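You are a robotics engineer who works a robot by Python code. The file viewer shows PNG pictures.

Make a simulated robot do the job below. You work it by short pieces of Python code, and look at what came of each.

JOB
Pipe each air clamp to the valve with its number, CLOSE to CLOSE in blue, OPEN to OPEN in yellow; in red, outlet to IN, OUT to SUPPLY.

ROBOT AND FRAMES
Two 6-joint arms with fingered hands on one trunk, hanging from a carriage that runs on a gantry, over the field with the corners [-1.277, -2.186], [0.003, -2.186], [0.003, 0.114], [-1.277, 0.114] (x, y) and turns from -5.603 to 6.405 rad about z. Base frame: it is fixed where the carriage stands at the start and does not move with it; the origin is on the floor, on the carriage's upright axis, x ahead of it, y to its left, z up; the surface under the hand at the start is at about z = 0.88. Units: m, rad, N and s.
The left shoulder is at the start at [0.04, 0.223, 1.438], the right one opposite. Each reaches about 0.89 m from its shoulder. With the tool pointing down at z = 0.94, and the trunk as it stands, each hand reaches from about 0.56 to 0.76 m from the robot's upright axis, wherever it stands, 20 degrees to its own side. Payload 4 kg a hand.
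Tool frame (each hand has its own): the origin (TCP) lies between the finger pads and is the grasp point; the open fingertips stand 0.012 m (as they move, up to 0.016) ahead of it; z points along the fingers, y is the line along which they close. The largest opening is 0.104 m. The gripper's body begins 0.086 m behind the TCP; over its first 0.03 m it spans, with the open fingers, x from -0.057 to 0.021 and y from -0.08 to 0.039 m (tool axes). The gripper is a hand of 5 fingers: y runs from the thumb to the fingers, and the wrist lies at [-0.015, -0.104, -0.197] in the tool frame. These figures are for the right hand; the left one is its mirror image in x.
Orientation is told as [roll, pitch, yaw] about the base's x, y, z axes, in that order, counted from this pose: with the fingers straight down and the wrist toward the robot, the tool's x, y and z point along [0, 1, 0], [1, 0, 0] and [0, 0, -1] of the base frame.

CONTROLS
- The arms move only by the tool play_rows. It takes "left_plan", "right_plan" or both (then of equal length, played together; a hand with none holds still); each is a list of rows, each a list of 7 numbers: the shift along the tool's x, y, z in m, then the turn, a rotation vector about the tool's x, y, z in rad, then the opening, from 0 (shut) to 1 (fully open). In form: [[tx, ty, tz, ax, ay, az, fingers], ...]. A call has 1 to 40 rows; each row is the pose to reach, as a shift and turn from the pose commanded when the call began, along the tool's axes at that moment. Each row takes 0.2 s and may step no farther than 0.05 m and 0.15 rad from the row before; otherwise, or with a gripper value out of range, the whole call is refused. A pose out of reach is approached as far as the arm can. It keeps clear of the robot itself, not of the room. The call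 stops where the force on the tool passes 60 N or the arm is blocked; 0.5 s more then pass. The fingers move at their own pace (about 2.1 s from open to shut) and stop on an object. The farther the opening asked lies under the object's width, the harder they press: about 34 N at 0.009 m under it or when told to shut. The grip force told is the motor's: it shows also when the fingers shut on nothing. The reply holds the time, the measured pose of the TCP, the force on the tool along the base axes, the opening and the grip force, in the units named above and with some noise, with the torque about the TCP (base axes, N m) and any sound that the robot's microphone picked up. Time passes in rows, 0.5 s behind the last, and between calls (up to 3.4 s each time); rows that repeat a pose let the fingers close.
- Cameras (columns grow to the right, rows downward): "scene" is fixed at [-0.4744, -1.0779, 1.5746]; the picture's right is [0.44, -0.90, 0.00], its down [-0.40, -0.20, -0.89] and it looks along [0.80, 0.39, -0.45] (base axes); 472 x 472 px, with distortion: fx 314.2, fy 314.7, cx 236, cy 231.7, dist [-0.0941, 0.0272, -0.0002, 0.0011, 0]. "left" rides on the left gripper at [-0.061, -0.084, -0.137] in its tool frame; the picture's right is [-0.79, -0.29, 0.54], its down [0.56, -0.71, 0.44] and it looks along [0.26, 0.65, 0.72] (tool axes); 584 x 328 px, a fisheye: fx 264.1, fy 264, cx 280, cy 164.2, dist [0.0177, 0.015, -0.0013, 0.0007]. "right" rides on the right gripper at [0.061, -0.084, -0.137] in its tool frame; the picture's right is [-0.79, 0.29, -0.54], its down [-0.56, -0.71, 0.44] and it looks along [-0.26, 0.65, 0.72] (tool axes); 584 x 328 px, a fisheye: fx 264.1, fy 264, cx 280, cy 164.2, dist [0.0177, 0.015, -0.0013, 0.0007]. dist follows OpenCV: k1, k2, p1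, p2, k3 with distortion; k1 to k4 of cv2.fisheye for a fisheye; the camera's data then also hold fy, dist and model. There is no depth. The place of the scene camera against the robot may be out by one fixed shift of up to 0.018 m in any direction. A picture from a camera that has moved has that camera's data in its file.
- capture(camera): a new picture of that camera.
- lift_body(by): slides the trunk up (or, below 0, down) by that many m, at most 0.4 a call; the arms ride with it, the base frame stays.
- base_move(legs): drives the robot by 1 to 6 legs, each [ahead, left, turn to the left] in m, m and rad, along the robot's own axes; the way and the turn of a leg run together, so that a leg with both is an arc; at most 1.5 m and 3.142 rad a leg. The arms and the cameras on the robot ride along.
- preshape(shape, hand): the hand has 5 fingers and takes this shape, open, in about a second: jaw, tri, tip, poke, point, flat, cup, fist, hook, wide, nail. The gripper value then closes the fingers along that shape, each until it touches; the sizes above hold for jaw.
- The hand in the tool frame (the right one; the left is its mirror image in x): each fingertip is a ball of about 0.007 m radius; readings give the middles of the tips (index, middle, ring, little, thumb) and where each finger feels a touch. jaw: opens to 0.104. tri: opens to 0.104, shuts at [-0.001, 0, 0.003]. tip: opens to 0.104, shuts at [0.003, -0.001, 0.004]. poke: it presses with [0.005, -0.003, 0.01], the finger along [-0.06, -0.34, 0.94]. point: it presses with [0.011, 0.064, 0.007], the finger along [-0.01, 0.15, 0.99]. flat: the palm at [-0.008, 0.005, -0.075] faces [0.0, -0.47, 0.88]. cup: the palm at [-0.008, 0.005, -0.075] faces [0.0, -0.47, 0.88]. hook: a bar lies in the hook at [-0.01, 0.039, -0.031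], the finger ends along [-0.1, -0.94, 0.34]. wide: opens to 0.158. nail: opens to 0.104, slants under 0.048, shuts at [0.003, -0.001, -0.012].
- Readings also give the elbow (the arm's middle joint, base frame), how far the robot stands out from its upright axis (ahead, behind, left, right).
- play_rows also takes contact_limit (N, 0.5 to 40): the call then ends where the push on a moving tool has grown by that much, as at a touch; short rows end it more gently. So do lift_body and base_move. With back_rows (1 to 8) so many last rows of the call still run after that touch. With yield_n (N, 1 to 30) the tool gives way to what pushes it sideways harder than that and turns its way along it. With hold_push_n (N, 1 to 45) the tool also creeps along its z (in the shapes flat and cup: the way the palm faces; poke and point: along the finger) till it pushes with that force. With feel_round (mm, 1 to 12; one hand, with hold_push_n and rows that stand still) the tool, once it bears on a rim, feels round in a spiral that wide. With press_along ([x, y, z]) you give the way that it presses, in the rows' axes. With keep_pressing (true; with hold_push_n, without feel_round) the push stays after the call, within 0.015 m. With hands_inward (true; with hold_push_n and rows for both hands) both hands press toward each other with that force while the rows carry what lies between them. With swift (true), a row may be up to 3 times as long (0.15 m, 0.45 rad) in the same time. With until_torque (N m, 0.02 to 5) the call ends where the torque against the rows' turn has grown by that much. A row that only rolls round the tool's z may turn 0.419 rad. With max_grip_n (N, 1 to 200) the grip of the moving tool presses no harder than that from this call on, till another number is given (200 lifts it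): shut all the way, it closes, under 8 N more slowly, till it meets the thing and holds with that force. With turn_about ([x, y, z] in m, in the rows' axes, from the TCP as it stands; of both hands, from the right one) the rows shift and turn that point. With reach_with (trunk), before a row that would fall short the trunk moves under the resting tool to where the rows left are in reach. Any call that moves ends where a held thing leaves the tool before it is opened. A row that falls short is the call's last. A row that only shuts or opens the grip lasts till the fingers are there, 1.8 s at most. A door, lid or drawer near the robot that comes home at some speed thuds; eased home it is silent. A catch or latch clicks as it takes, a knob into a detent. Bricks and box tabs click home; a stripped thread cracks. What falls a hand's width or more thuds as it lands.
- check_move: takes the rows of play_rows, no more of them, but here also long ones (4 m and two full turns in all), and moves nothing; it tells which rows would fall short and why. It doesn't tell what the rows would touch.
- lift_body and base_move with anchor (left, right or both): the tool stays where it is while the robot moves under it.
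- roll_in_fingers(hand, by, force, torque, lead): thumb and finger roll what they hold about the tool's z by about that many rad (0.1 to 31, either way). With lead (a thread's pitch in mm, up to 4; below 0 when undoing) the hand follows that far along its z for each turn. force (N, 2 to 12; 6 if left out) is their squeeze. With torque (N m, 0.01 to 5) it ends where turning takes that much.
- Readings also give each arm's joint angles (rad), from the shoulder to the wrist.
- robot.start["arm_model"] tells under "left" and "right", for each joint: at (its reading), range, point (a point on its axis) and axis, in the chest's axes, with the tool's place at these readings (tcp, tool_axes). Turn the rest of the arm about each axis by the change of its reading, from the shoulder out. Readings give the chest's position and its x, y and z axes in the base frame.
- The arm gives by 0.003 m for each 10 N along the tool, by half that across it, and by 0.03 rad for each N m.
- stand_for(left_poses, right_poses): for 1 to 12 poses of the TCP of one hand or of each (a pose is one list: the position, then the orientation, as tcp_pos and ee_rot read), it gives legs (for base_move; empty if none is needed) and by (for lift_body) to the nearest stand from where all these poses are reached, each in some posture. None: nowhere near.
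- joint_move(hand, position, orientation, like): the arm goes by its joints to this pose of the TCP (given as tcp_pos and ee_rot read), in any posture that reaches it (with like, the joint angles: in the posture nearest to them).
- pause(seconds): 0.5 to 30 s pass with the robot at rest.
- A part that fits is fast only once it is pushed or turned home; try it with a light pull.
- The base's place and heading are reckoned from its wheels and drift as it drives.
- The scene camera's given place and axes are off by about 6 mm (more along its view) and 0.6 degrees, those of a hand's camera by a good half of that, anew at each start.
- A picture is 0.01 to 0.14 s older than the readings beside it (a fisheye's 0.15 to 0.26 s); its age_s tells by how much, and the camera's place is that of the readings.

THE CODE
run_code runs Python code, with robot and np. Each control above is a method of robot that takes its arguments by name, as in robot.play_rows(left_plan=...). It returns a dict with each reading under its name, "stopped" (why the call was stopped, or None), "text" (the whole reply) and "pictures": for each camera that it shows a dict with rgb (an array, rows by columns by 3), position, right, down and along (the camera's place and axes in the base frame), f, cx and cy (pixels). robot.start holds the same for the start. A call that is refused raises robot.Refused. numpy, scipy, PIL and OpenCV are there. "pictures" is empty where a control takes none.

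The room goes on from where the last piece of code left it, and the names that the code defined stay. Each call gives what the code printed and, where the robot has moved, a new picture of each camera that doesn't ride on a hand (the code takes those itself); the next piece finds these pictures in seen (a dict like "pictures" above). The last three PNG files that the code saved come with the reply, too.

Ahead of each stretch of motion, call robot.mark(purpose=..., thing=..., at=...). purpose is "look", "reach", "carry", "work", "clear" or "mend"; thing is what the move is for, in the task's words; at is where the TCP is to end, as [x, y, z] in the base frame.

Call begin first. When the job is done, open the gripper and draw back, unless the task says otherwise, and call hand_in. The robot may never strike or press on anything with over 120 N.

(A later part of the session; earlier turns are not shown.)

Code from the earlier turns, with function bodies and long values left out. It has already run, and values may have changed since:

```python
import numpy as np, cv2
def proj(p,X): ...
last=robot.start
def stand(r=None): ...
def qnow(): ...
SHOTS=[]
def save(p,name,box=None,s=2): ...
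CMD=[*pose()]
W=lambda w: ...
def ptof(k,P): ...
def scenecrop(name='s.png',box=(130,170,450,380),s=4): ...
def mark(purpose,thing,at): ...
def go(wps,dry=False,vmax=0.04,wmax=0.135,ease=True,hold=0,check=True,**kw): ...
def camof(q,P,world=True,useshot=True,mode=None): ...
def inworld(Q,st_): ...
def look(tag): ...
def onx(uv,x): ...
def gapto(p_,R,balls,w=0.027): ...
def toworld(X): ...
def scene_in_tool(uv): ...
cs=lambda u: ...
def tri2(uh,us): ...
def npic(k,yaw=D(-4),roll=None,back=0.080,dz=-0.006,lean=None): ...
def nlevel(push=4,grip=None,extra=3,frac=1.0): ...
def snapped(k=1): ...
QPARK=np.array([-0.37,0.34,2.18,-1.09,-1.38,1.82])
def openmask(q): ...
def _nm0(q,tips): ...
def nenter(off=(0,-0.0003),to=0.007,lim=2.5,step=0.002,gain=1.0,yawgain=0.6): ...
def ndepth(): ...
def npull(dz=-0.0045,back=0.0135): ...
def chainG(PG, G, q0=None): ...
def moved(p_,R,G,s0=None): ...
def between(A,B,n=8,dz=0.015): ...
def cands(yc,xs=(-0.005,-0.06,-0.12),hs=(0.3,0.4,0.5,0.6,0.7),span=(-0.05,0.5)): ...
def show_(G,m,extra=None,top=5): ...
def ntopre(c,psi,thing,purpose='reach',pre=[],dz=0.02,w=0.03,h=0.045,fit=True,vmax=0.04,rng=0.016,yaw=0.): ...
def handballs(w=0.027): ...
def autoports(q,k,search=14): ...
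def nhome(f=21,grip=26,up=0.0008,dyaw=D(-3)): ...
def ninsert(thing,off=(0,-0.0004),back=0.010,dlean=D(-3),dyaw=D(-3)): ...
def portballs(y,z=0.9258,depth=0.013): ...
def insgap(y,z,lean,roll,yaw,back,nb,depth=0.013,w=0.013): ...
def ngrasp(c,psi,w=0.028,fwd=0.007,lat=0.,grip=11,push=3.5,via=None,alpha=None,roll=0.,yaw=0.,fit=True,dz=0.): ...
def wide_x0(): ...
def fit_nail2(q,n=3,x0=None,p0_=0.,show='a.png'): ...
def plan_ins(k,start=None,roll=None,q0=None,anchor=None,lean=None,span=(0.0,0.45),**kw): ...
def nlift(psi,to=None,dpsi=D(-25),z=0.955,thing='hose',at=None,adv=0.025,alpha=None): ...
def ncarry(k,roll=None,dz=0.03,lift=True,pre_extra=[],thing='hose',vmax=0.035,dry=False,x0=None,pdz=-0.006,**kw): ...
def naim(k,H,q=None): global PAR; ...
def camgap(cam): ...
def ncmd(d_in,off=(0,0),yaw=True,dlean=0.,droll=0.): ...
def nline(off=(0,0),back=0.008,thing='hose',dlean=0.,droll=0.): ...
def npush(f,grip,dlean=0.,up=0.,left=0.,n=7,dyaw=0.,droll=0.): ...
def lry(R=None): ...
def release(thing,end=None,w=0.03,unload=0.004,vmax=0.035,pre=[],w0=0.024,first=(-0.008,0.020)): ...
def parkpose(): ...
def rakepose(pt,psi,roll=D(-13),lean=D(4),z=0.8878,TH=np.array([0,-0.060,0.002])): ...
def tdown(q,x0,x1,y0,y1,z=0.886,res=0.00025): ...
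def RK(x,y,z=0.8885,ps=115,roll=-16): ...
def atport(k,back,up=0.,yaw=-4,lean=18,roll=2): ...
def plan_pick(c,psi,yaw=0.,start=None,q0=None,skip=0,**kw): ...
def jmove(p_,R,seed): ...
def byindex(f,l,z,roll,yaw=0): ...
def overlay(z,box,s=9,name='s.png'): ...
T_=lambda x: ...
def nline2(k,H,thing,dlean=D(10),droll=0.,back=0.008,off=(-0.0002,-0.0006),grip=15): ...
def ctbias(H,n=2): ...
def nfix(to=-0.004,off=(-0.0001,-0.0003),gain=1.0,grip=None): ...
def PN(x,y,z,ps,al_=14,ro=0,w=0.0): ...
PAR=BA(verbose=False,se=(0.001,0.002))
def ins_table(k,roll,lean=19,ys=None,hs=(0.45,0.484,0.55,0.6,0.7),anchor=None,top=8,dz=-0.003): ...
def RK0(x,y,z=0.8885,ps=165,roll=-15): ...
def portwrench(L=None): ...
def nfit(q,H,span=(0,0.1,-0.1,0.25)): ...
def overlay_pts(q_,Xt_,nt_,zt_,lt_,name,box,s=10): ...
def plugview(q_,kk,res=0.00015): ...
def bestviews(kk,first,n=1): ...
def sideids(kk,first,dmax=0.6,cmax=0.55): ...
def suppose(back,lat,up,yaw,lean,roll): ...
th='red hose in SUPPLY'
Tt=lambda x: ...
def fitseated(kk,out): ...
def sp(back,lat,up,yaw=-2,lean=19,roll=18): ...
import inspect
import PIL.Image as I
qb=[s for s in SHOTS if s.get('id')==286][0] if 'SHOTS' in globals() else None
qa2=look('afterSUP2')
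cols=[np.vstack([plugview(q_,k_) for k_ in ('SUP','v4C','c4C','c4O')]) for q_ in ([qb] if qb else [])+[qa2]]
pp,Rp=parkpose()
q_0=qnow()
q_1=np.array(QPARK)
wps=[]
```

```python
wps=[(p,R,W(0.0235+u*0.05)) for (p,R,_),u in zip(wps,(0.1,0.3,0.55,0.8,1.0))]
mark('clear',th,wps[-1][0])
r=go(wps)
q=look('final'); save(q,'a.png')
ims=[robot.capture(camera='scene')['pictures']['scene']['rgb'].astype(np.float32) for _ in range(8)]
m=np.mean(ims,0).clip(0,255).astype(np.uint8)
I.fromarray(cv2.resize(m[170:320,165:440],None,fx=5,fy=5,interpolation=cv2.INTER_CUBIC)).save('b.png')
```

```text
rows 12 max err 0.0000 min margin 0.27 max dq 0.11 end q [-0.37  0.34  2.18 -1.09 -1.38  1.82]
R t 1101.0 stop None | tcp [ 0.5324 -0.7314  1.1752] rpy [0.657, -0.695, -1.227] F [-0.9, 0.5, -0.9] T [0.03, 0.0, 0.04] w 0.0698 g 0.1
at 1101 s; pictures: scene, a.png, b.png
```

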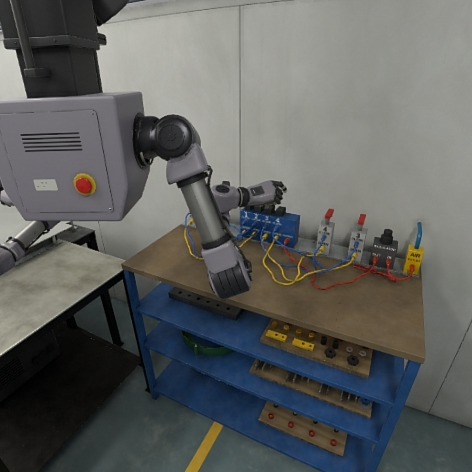

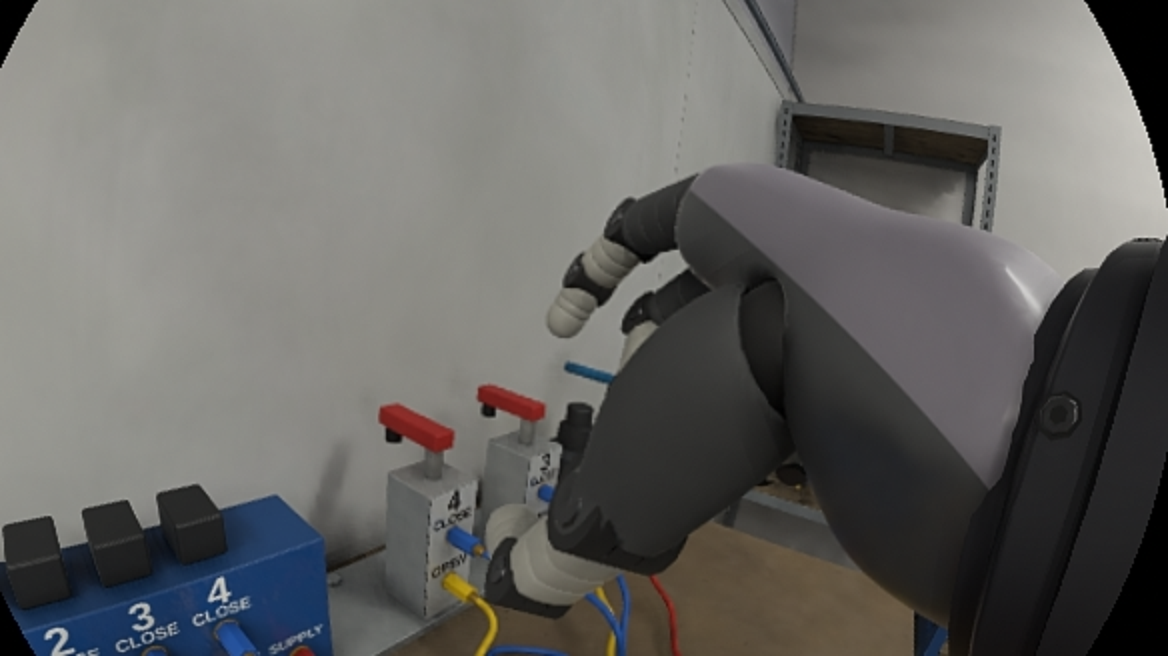

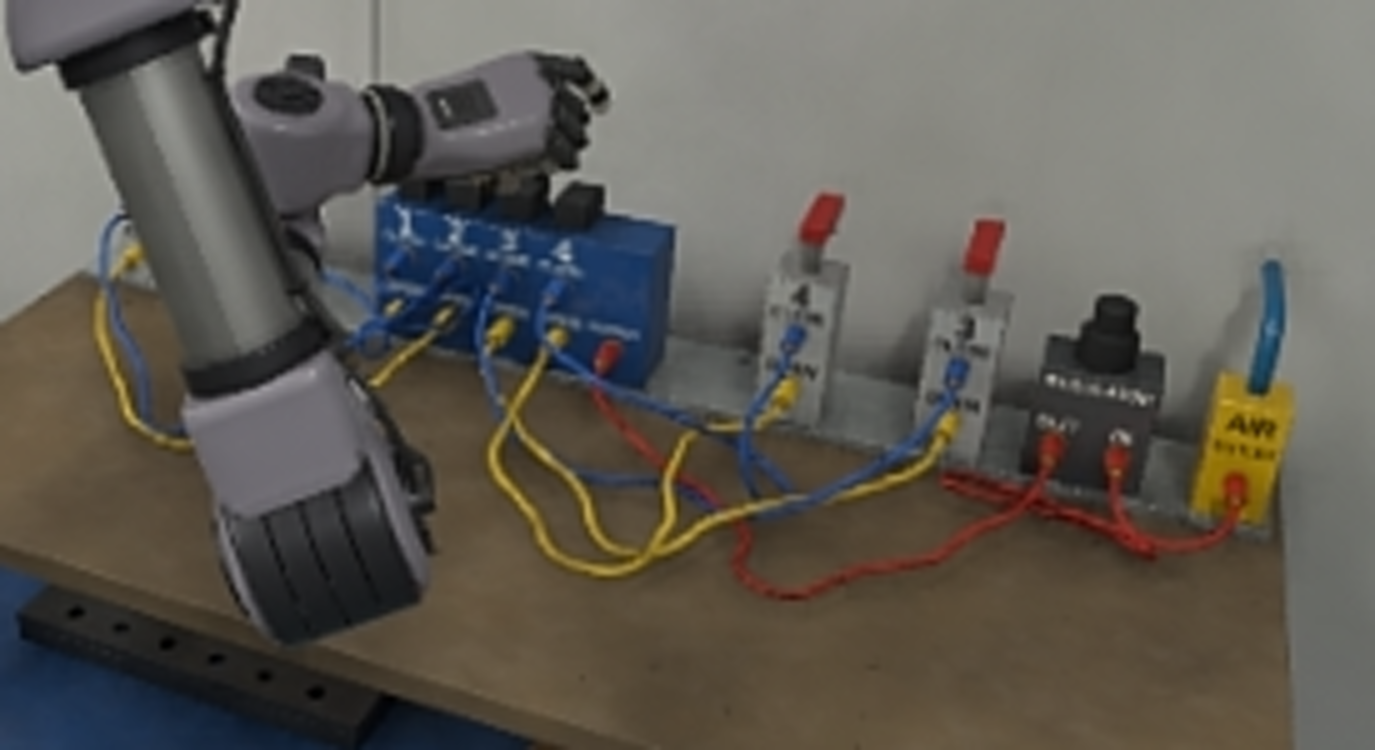

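```python
pl=robot.capture(camera='left')['pictures']['left']['rgb']
I.fromarray(cv2.resize(pl,None,fx=2,fy=2,interpolation=cv2.INTER_CUBIC)).save('a.png')
print([(s['id'],s['tag']) for s in SHOTS[-30:]])
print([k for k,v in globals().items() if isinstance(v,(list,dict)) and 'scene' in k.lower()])
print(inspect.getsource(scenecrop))
```

```text
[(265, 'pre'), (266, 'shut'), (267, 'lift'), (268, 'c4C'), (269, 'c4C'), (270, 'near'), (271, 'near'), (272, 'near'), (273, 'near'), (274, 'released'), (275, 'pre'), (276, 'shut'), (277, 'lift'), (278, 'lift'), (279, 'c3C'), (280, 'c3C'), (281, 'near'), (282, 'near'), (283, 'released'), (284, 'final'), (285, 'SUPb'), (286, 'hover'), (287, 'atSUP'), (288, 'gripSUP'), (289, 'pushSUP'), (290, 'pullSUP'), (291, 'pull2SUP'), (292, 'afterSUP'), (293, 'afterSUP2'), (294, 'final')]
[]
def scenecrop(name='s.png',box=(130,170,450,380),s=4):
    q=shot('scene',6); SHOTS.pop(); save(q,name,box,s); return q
at 1101 s; pictures: a.png
```

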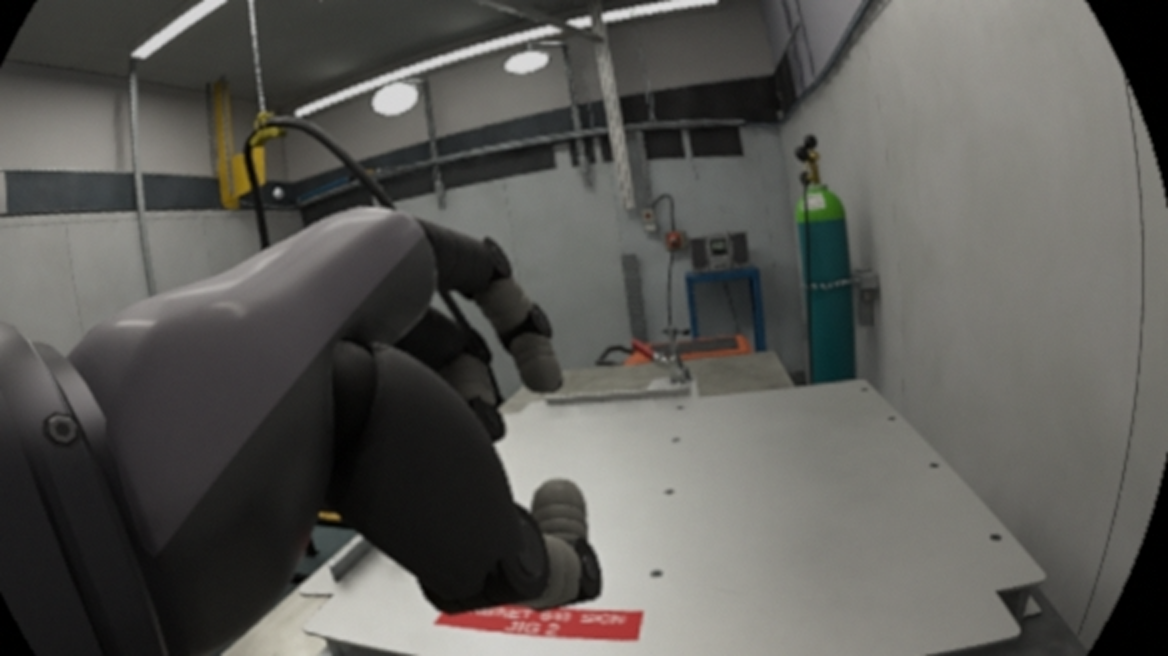

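```python
out=[]
for kk in ('c2C','c2O','c1C','c1O','v1C','v1O','v2C','v2O'):
    got=[]
    for s in SHOTS[::-1]:
        try:
            cam=camof(s,PAR); mv=np.array([1,s.get('mir',1),1.]); X=ptof(kk,PAR)*mv
            uv=proj(cam,np.array([X-[0.015,0,0]]))[0]; d=np.linalg.norm(X-cam['position'])
            if (X-cam['position'])@cam['along']>0 and 20<uv[0]<270 and 10<uv[1]<318 and d<0.42: got.append(s)
        except Exception as e: pass
        if len(got)>=1: break
    print(kk,[(g['id'],g['tag']) for g in got])
    out.append(plugview(got[0],kk) if got else np.zeros_like(plugview(qa2,'SUP')))
I.fromarray(np.vstack([np.hstack(out[:4]),np.hstack(out[4:])])).save('b.png')
save([s for s in SHOTS if s['id']==284][0],'a.png')
```

```text
c2C []
c2O []
c1C []
c1O []
v1C []
v1O []
v2C []
v2O []
at 1101 s; pictures: b.png, a.png
```

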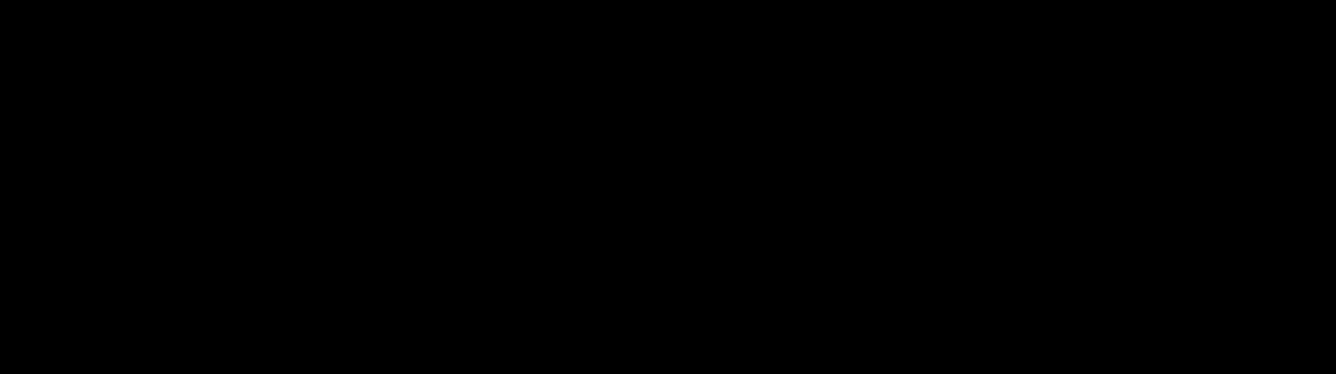

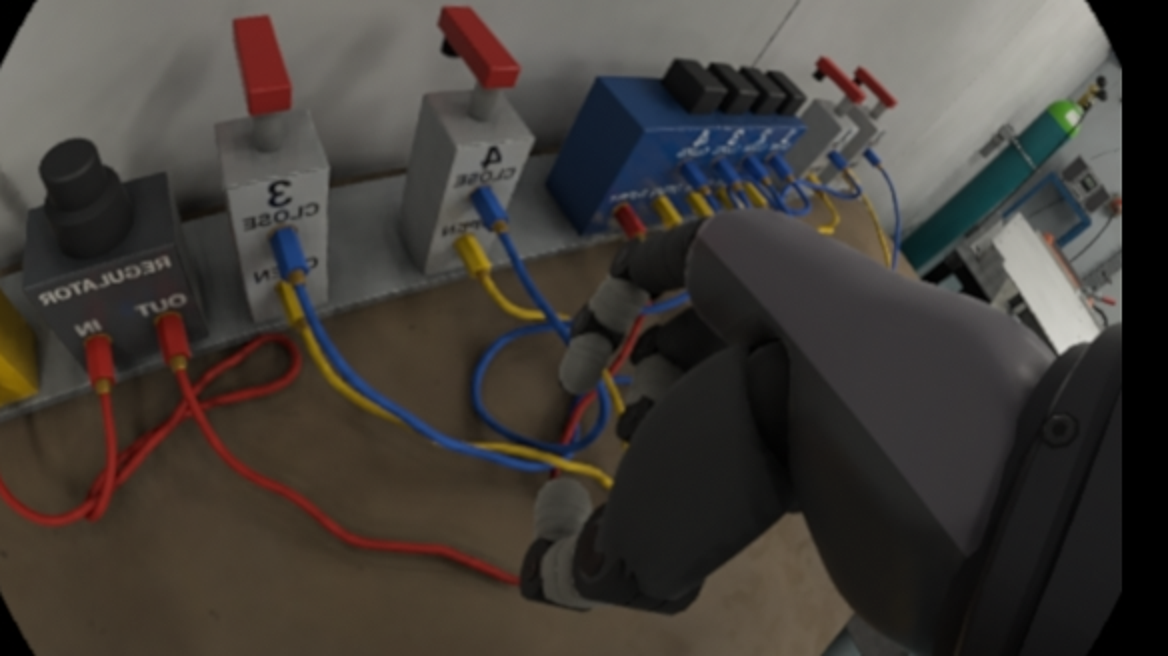

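Request:
hand_in()

```text
Handed in.
```

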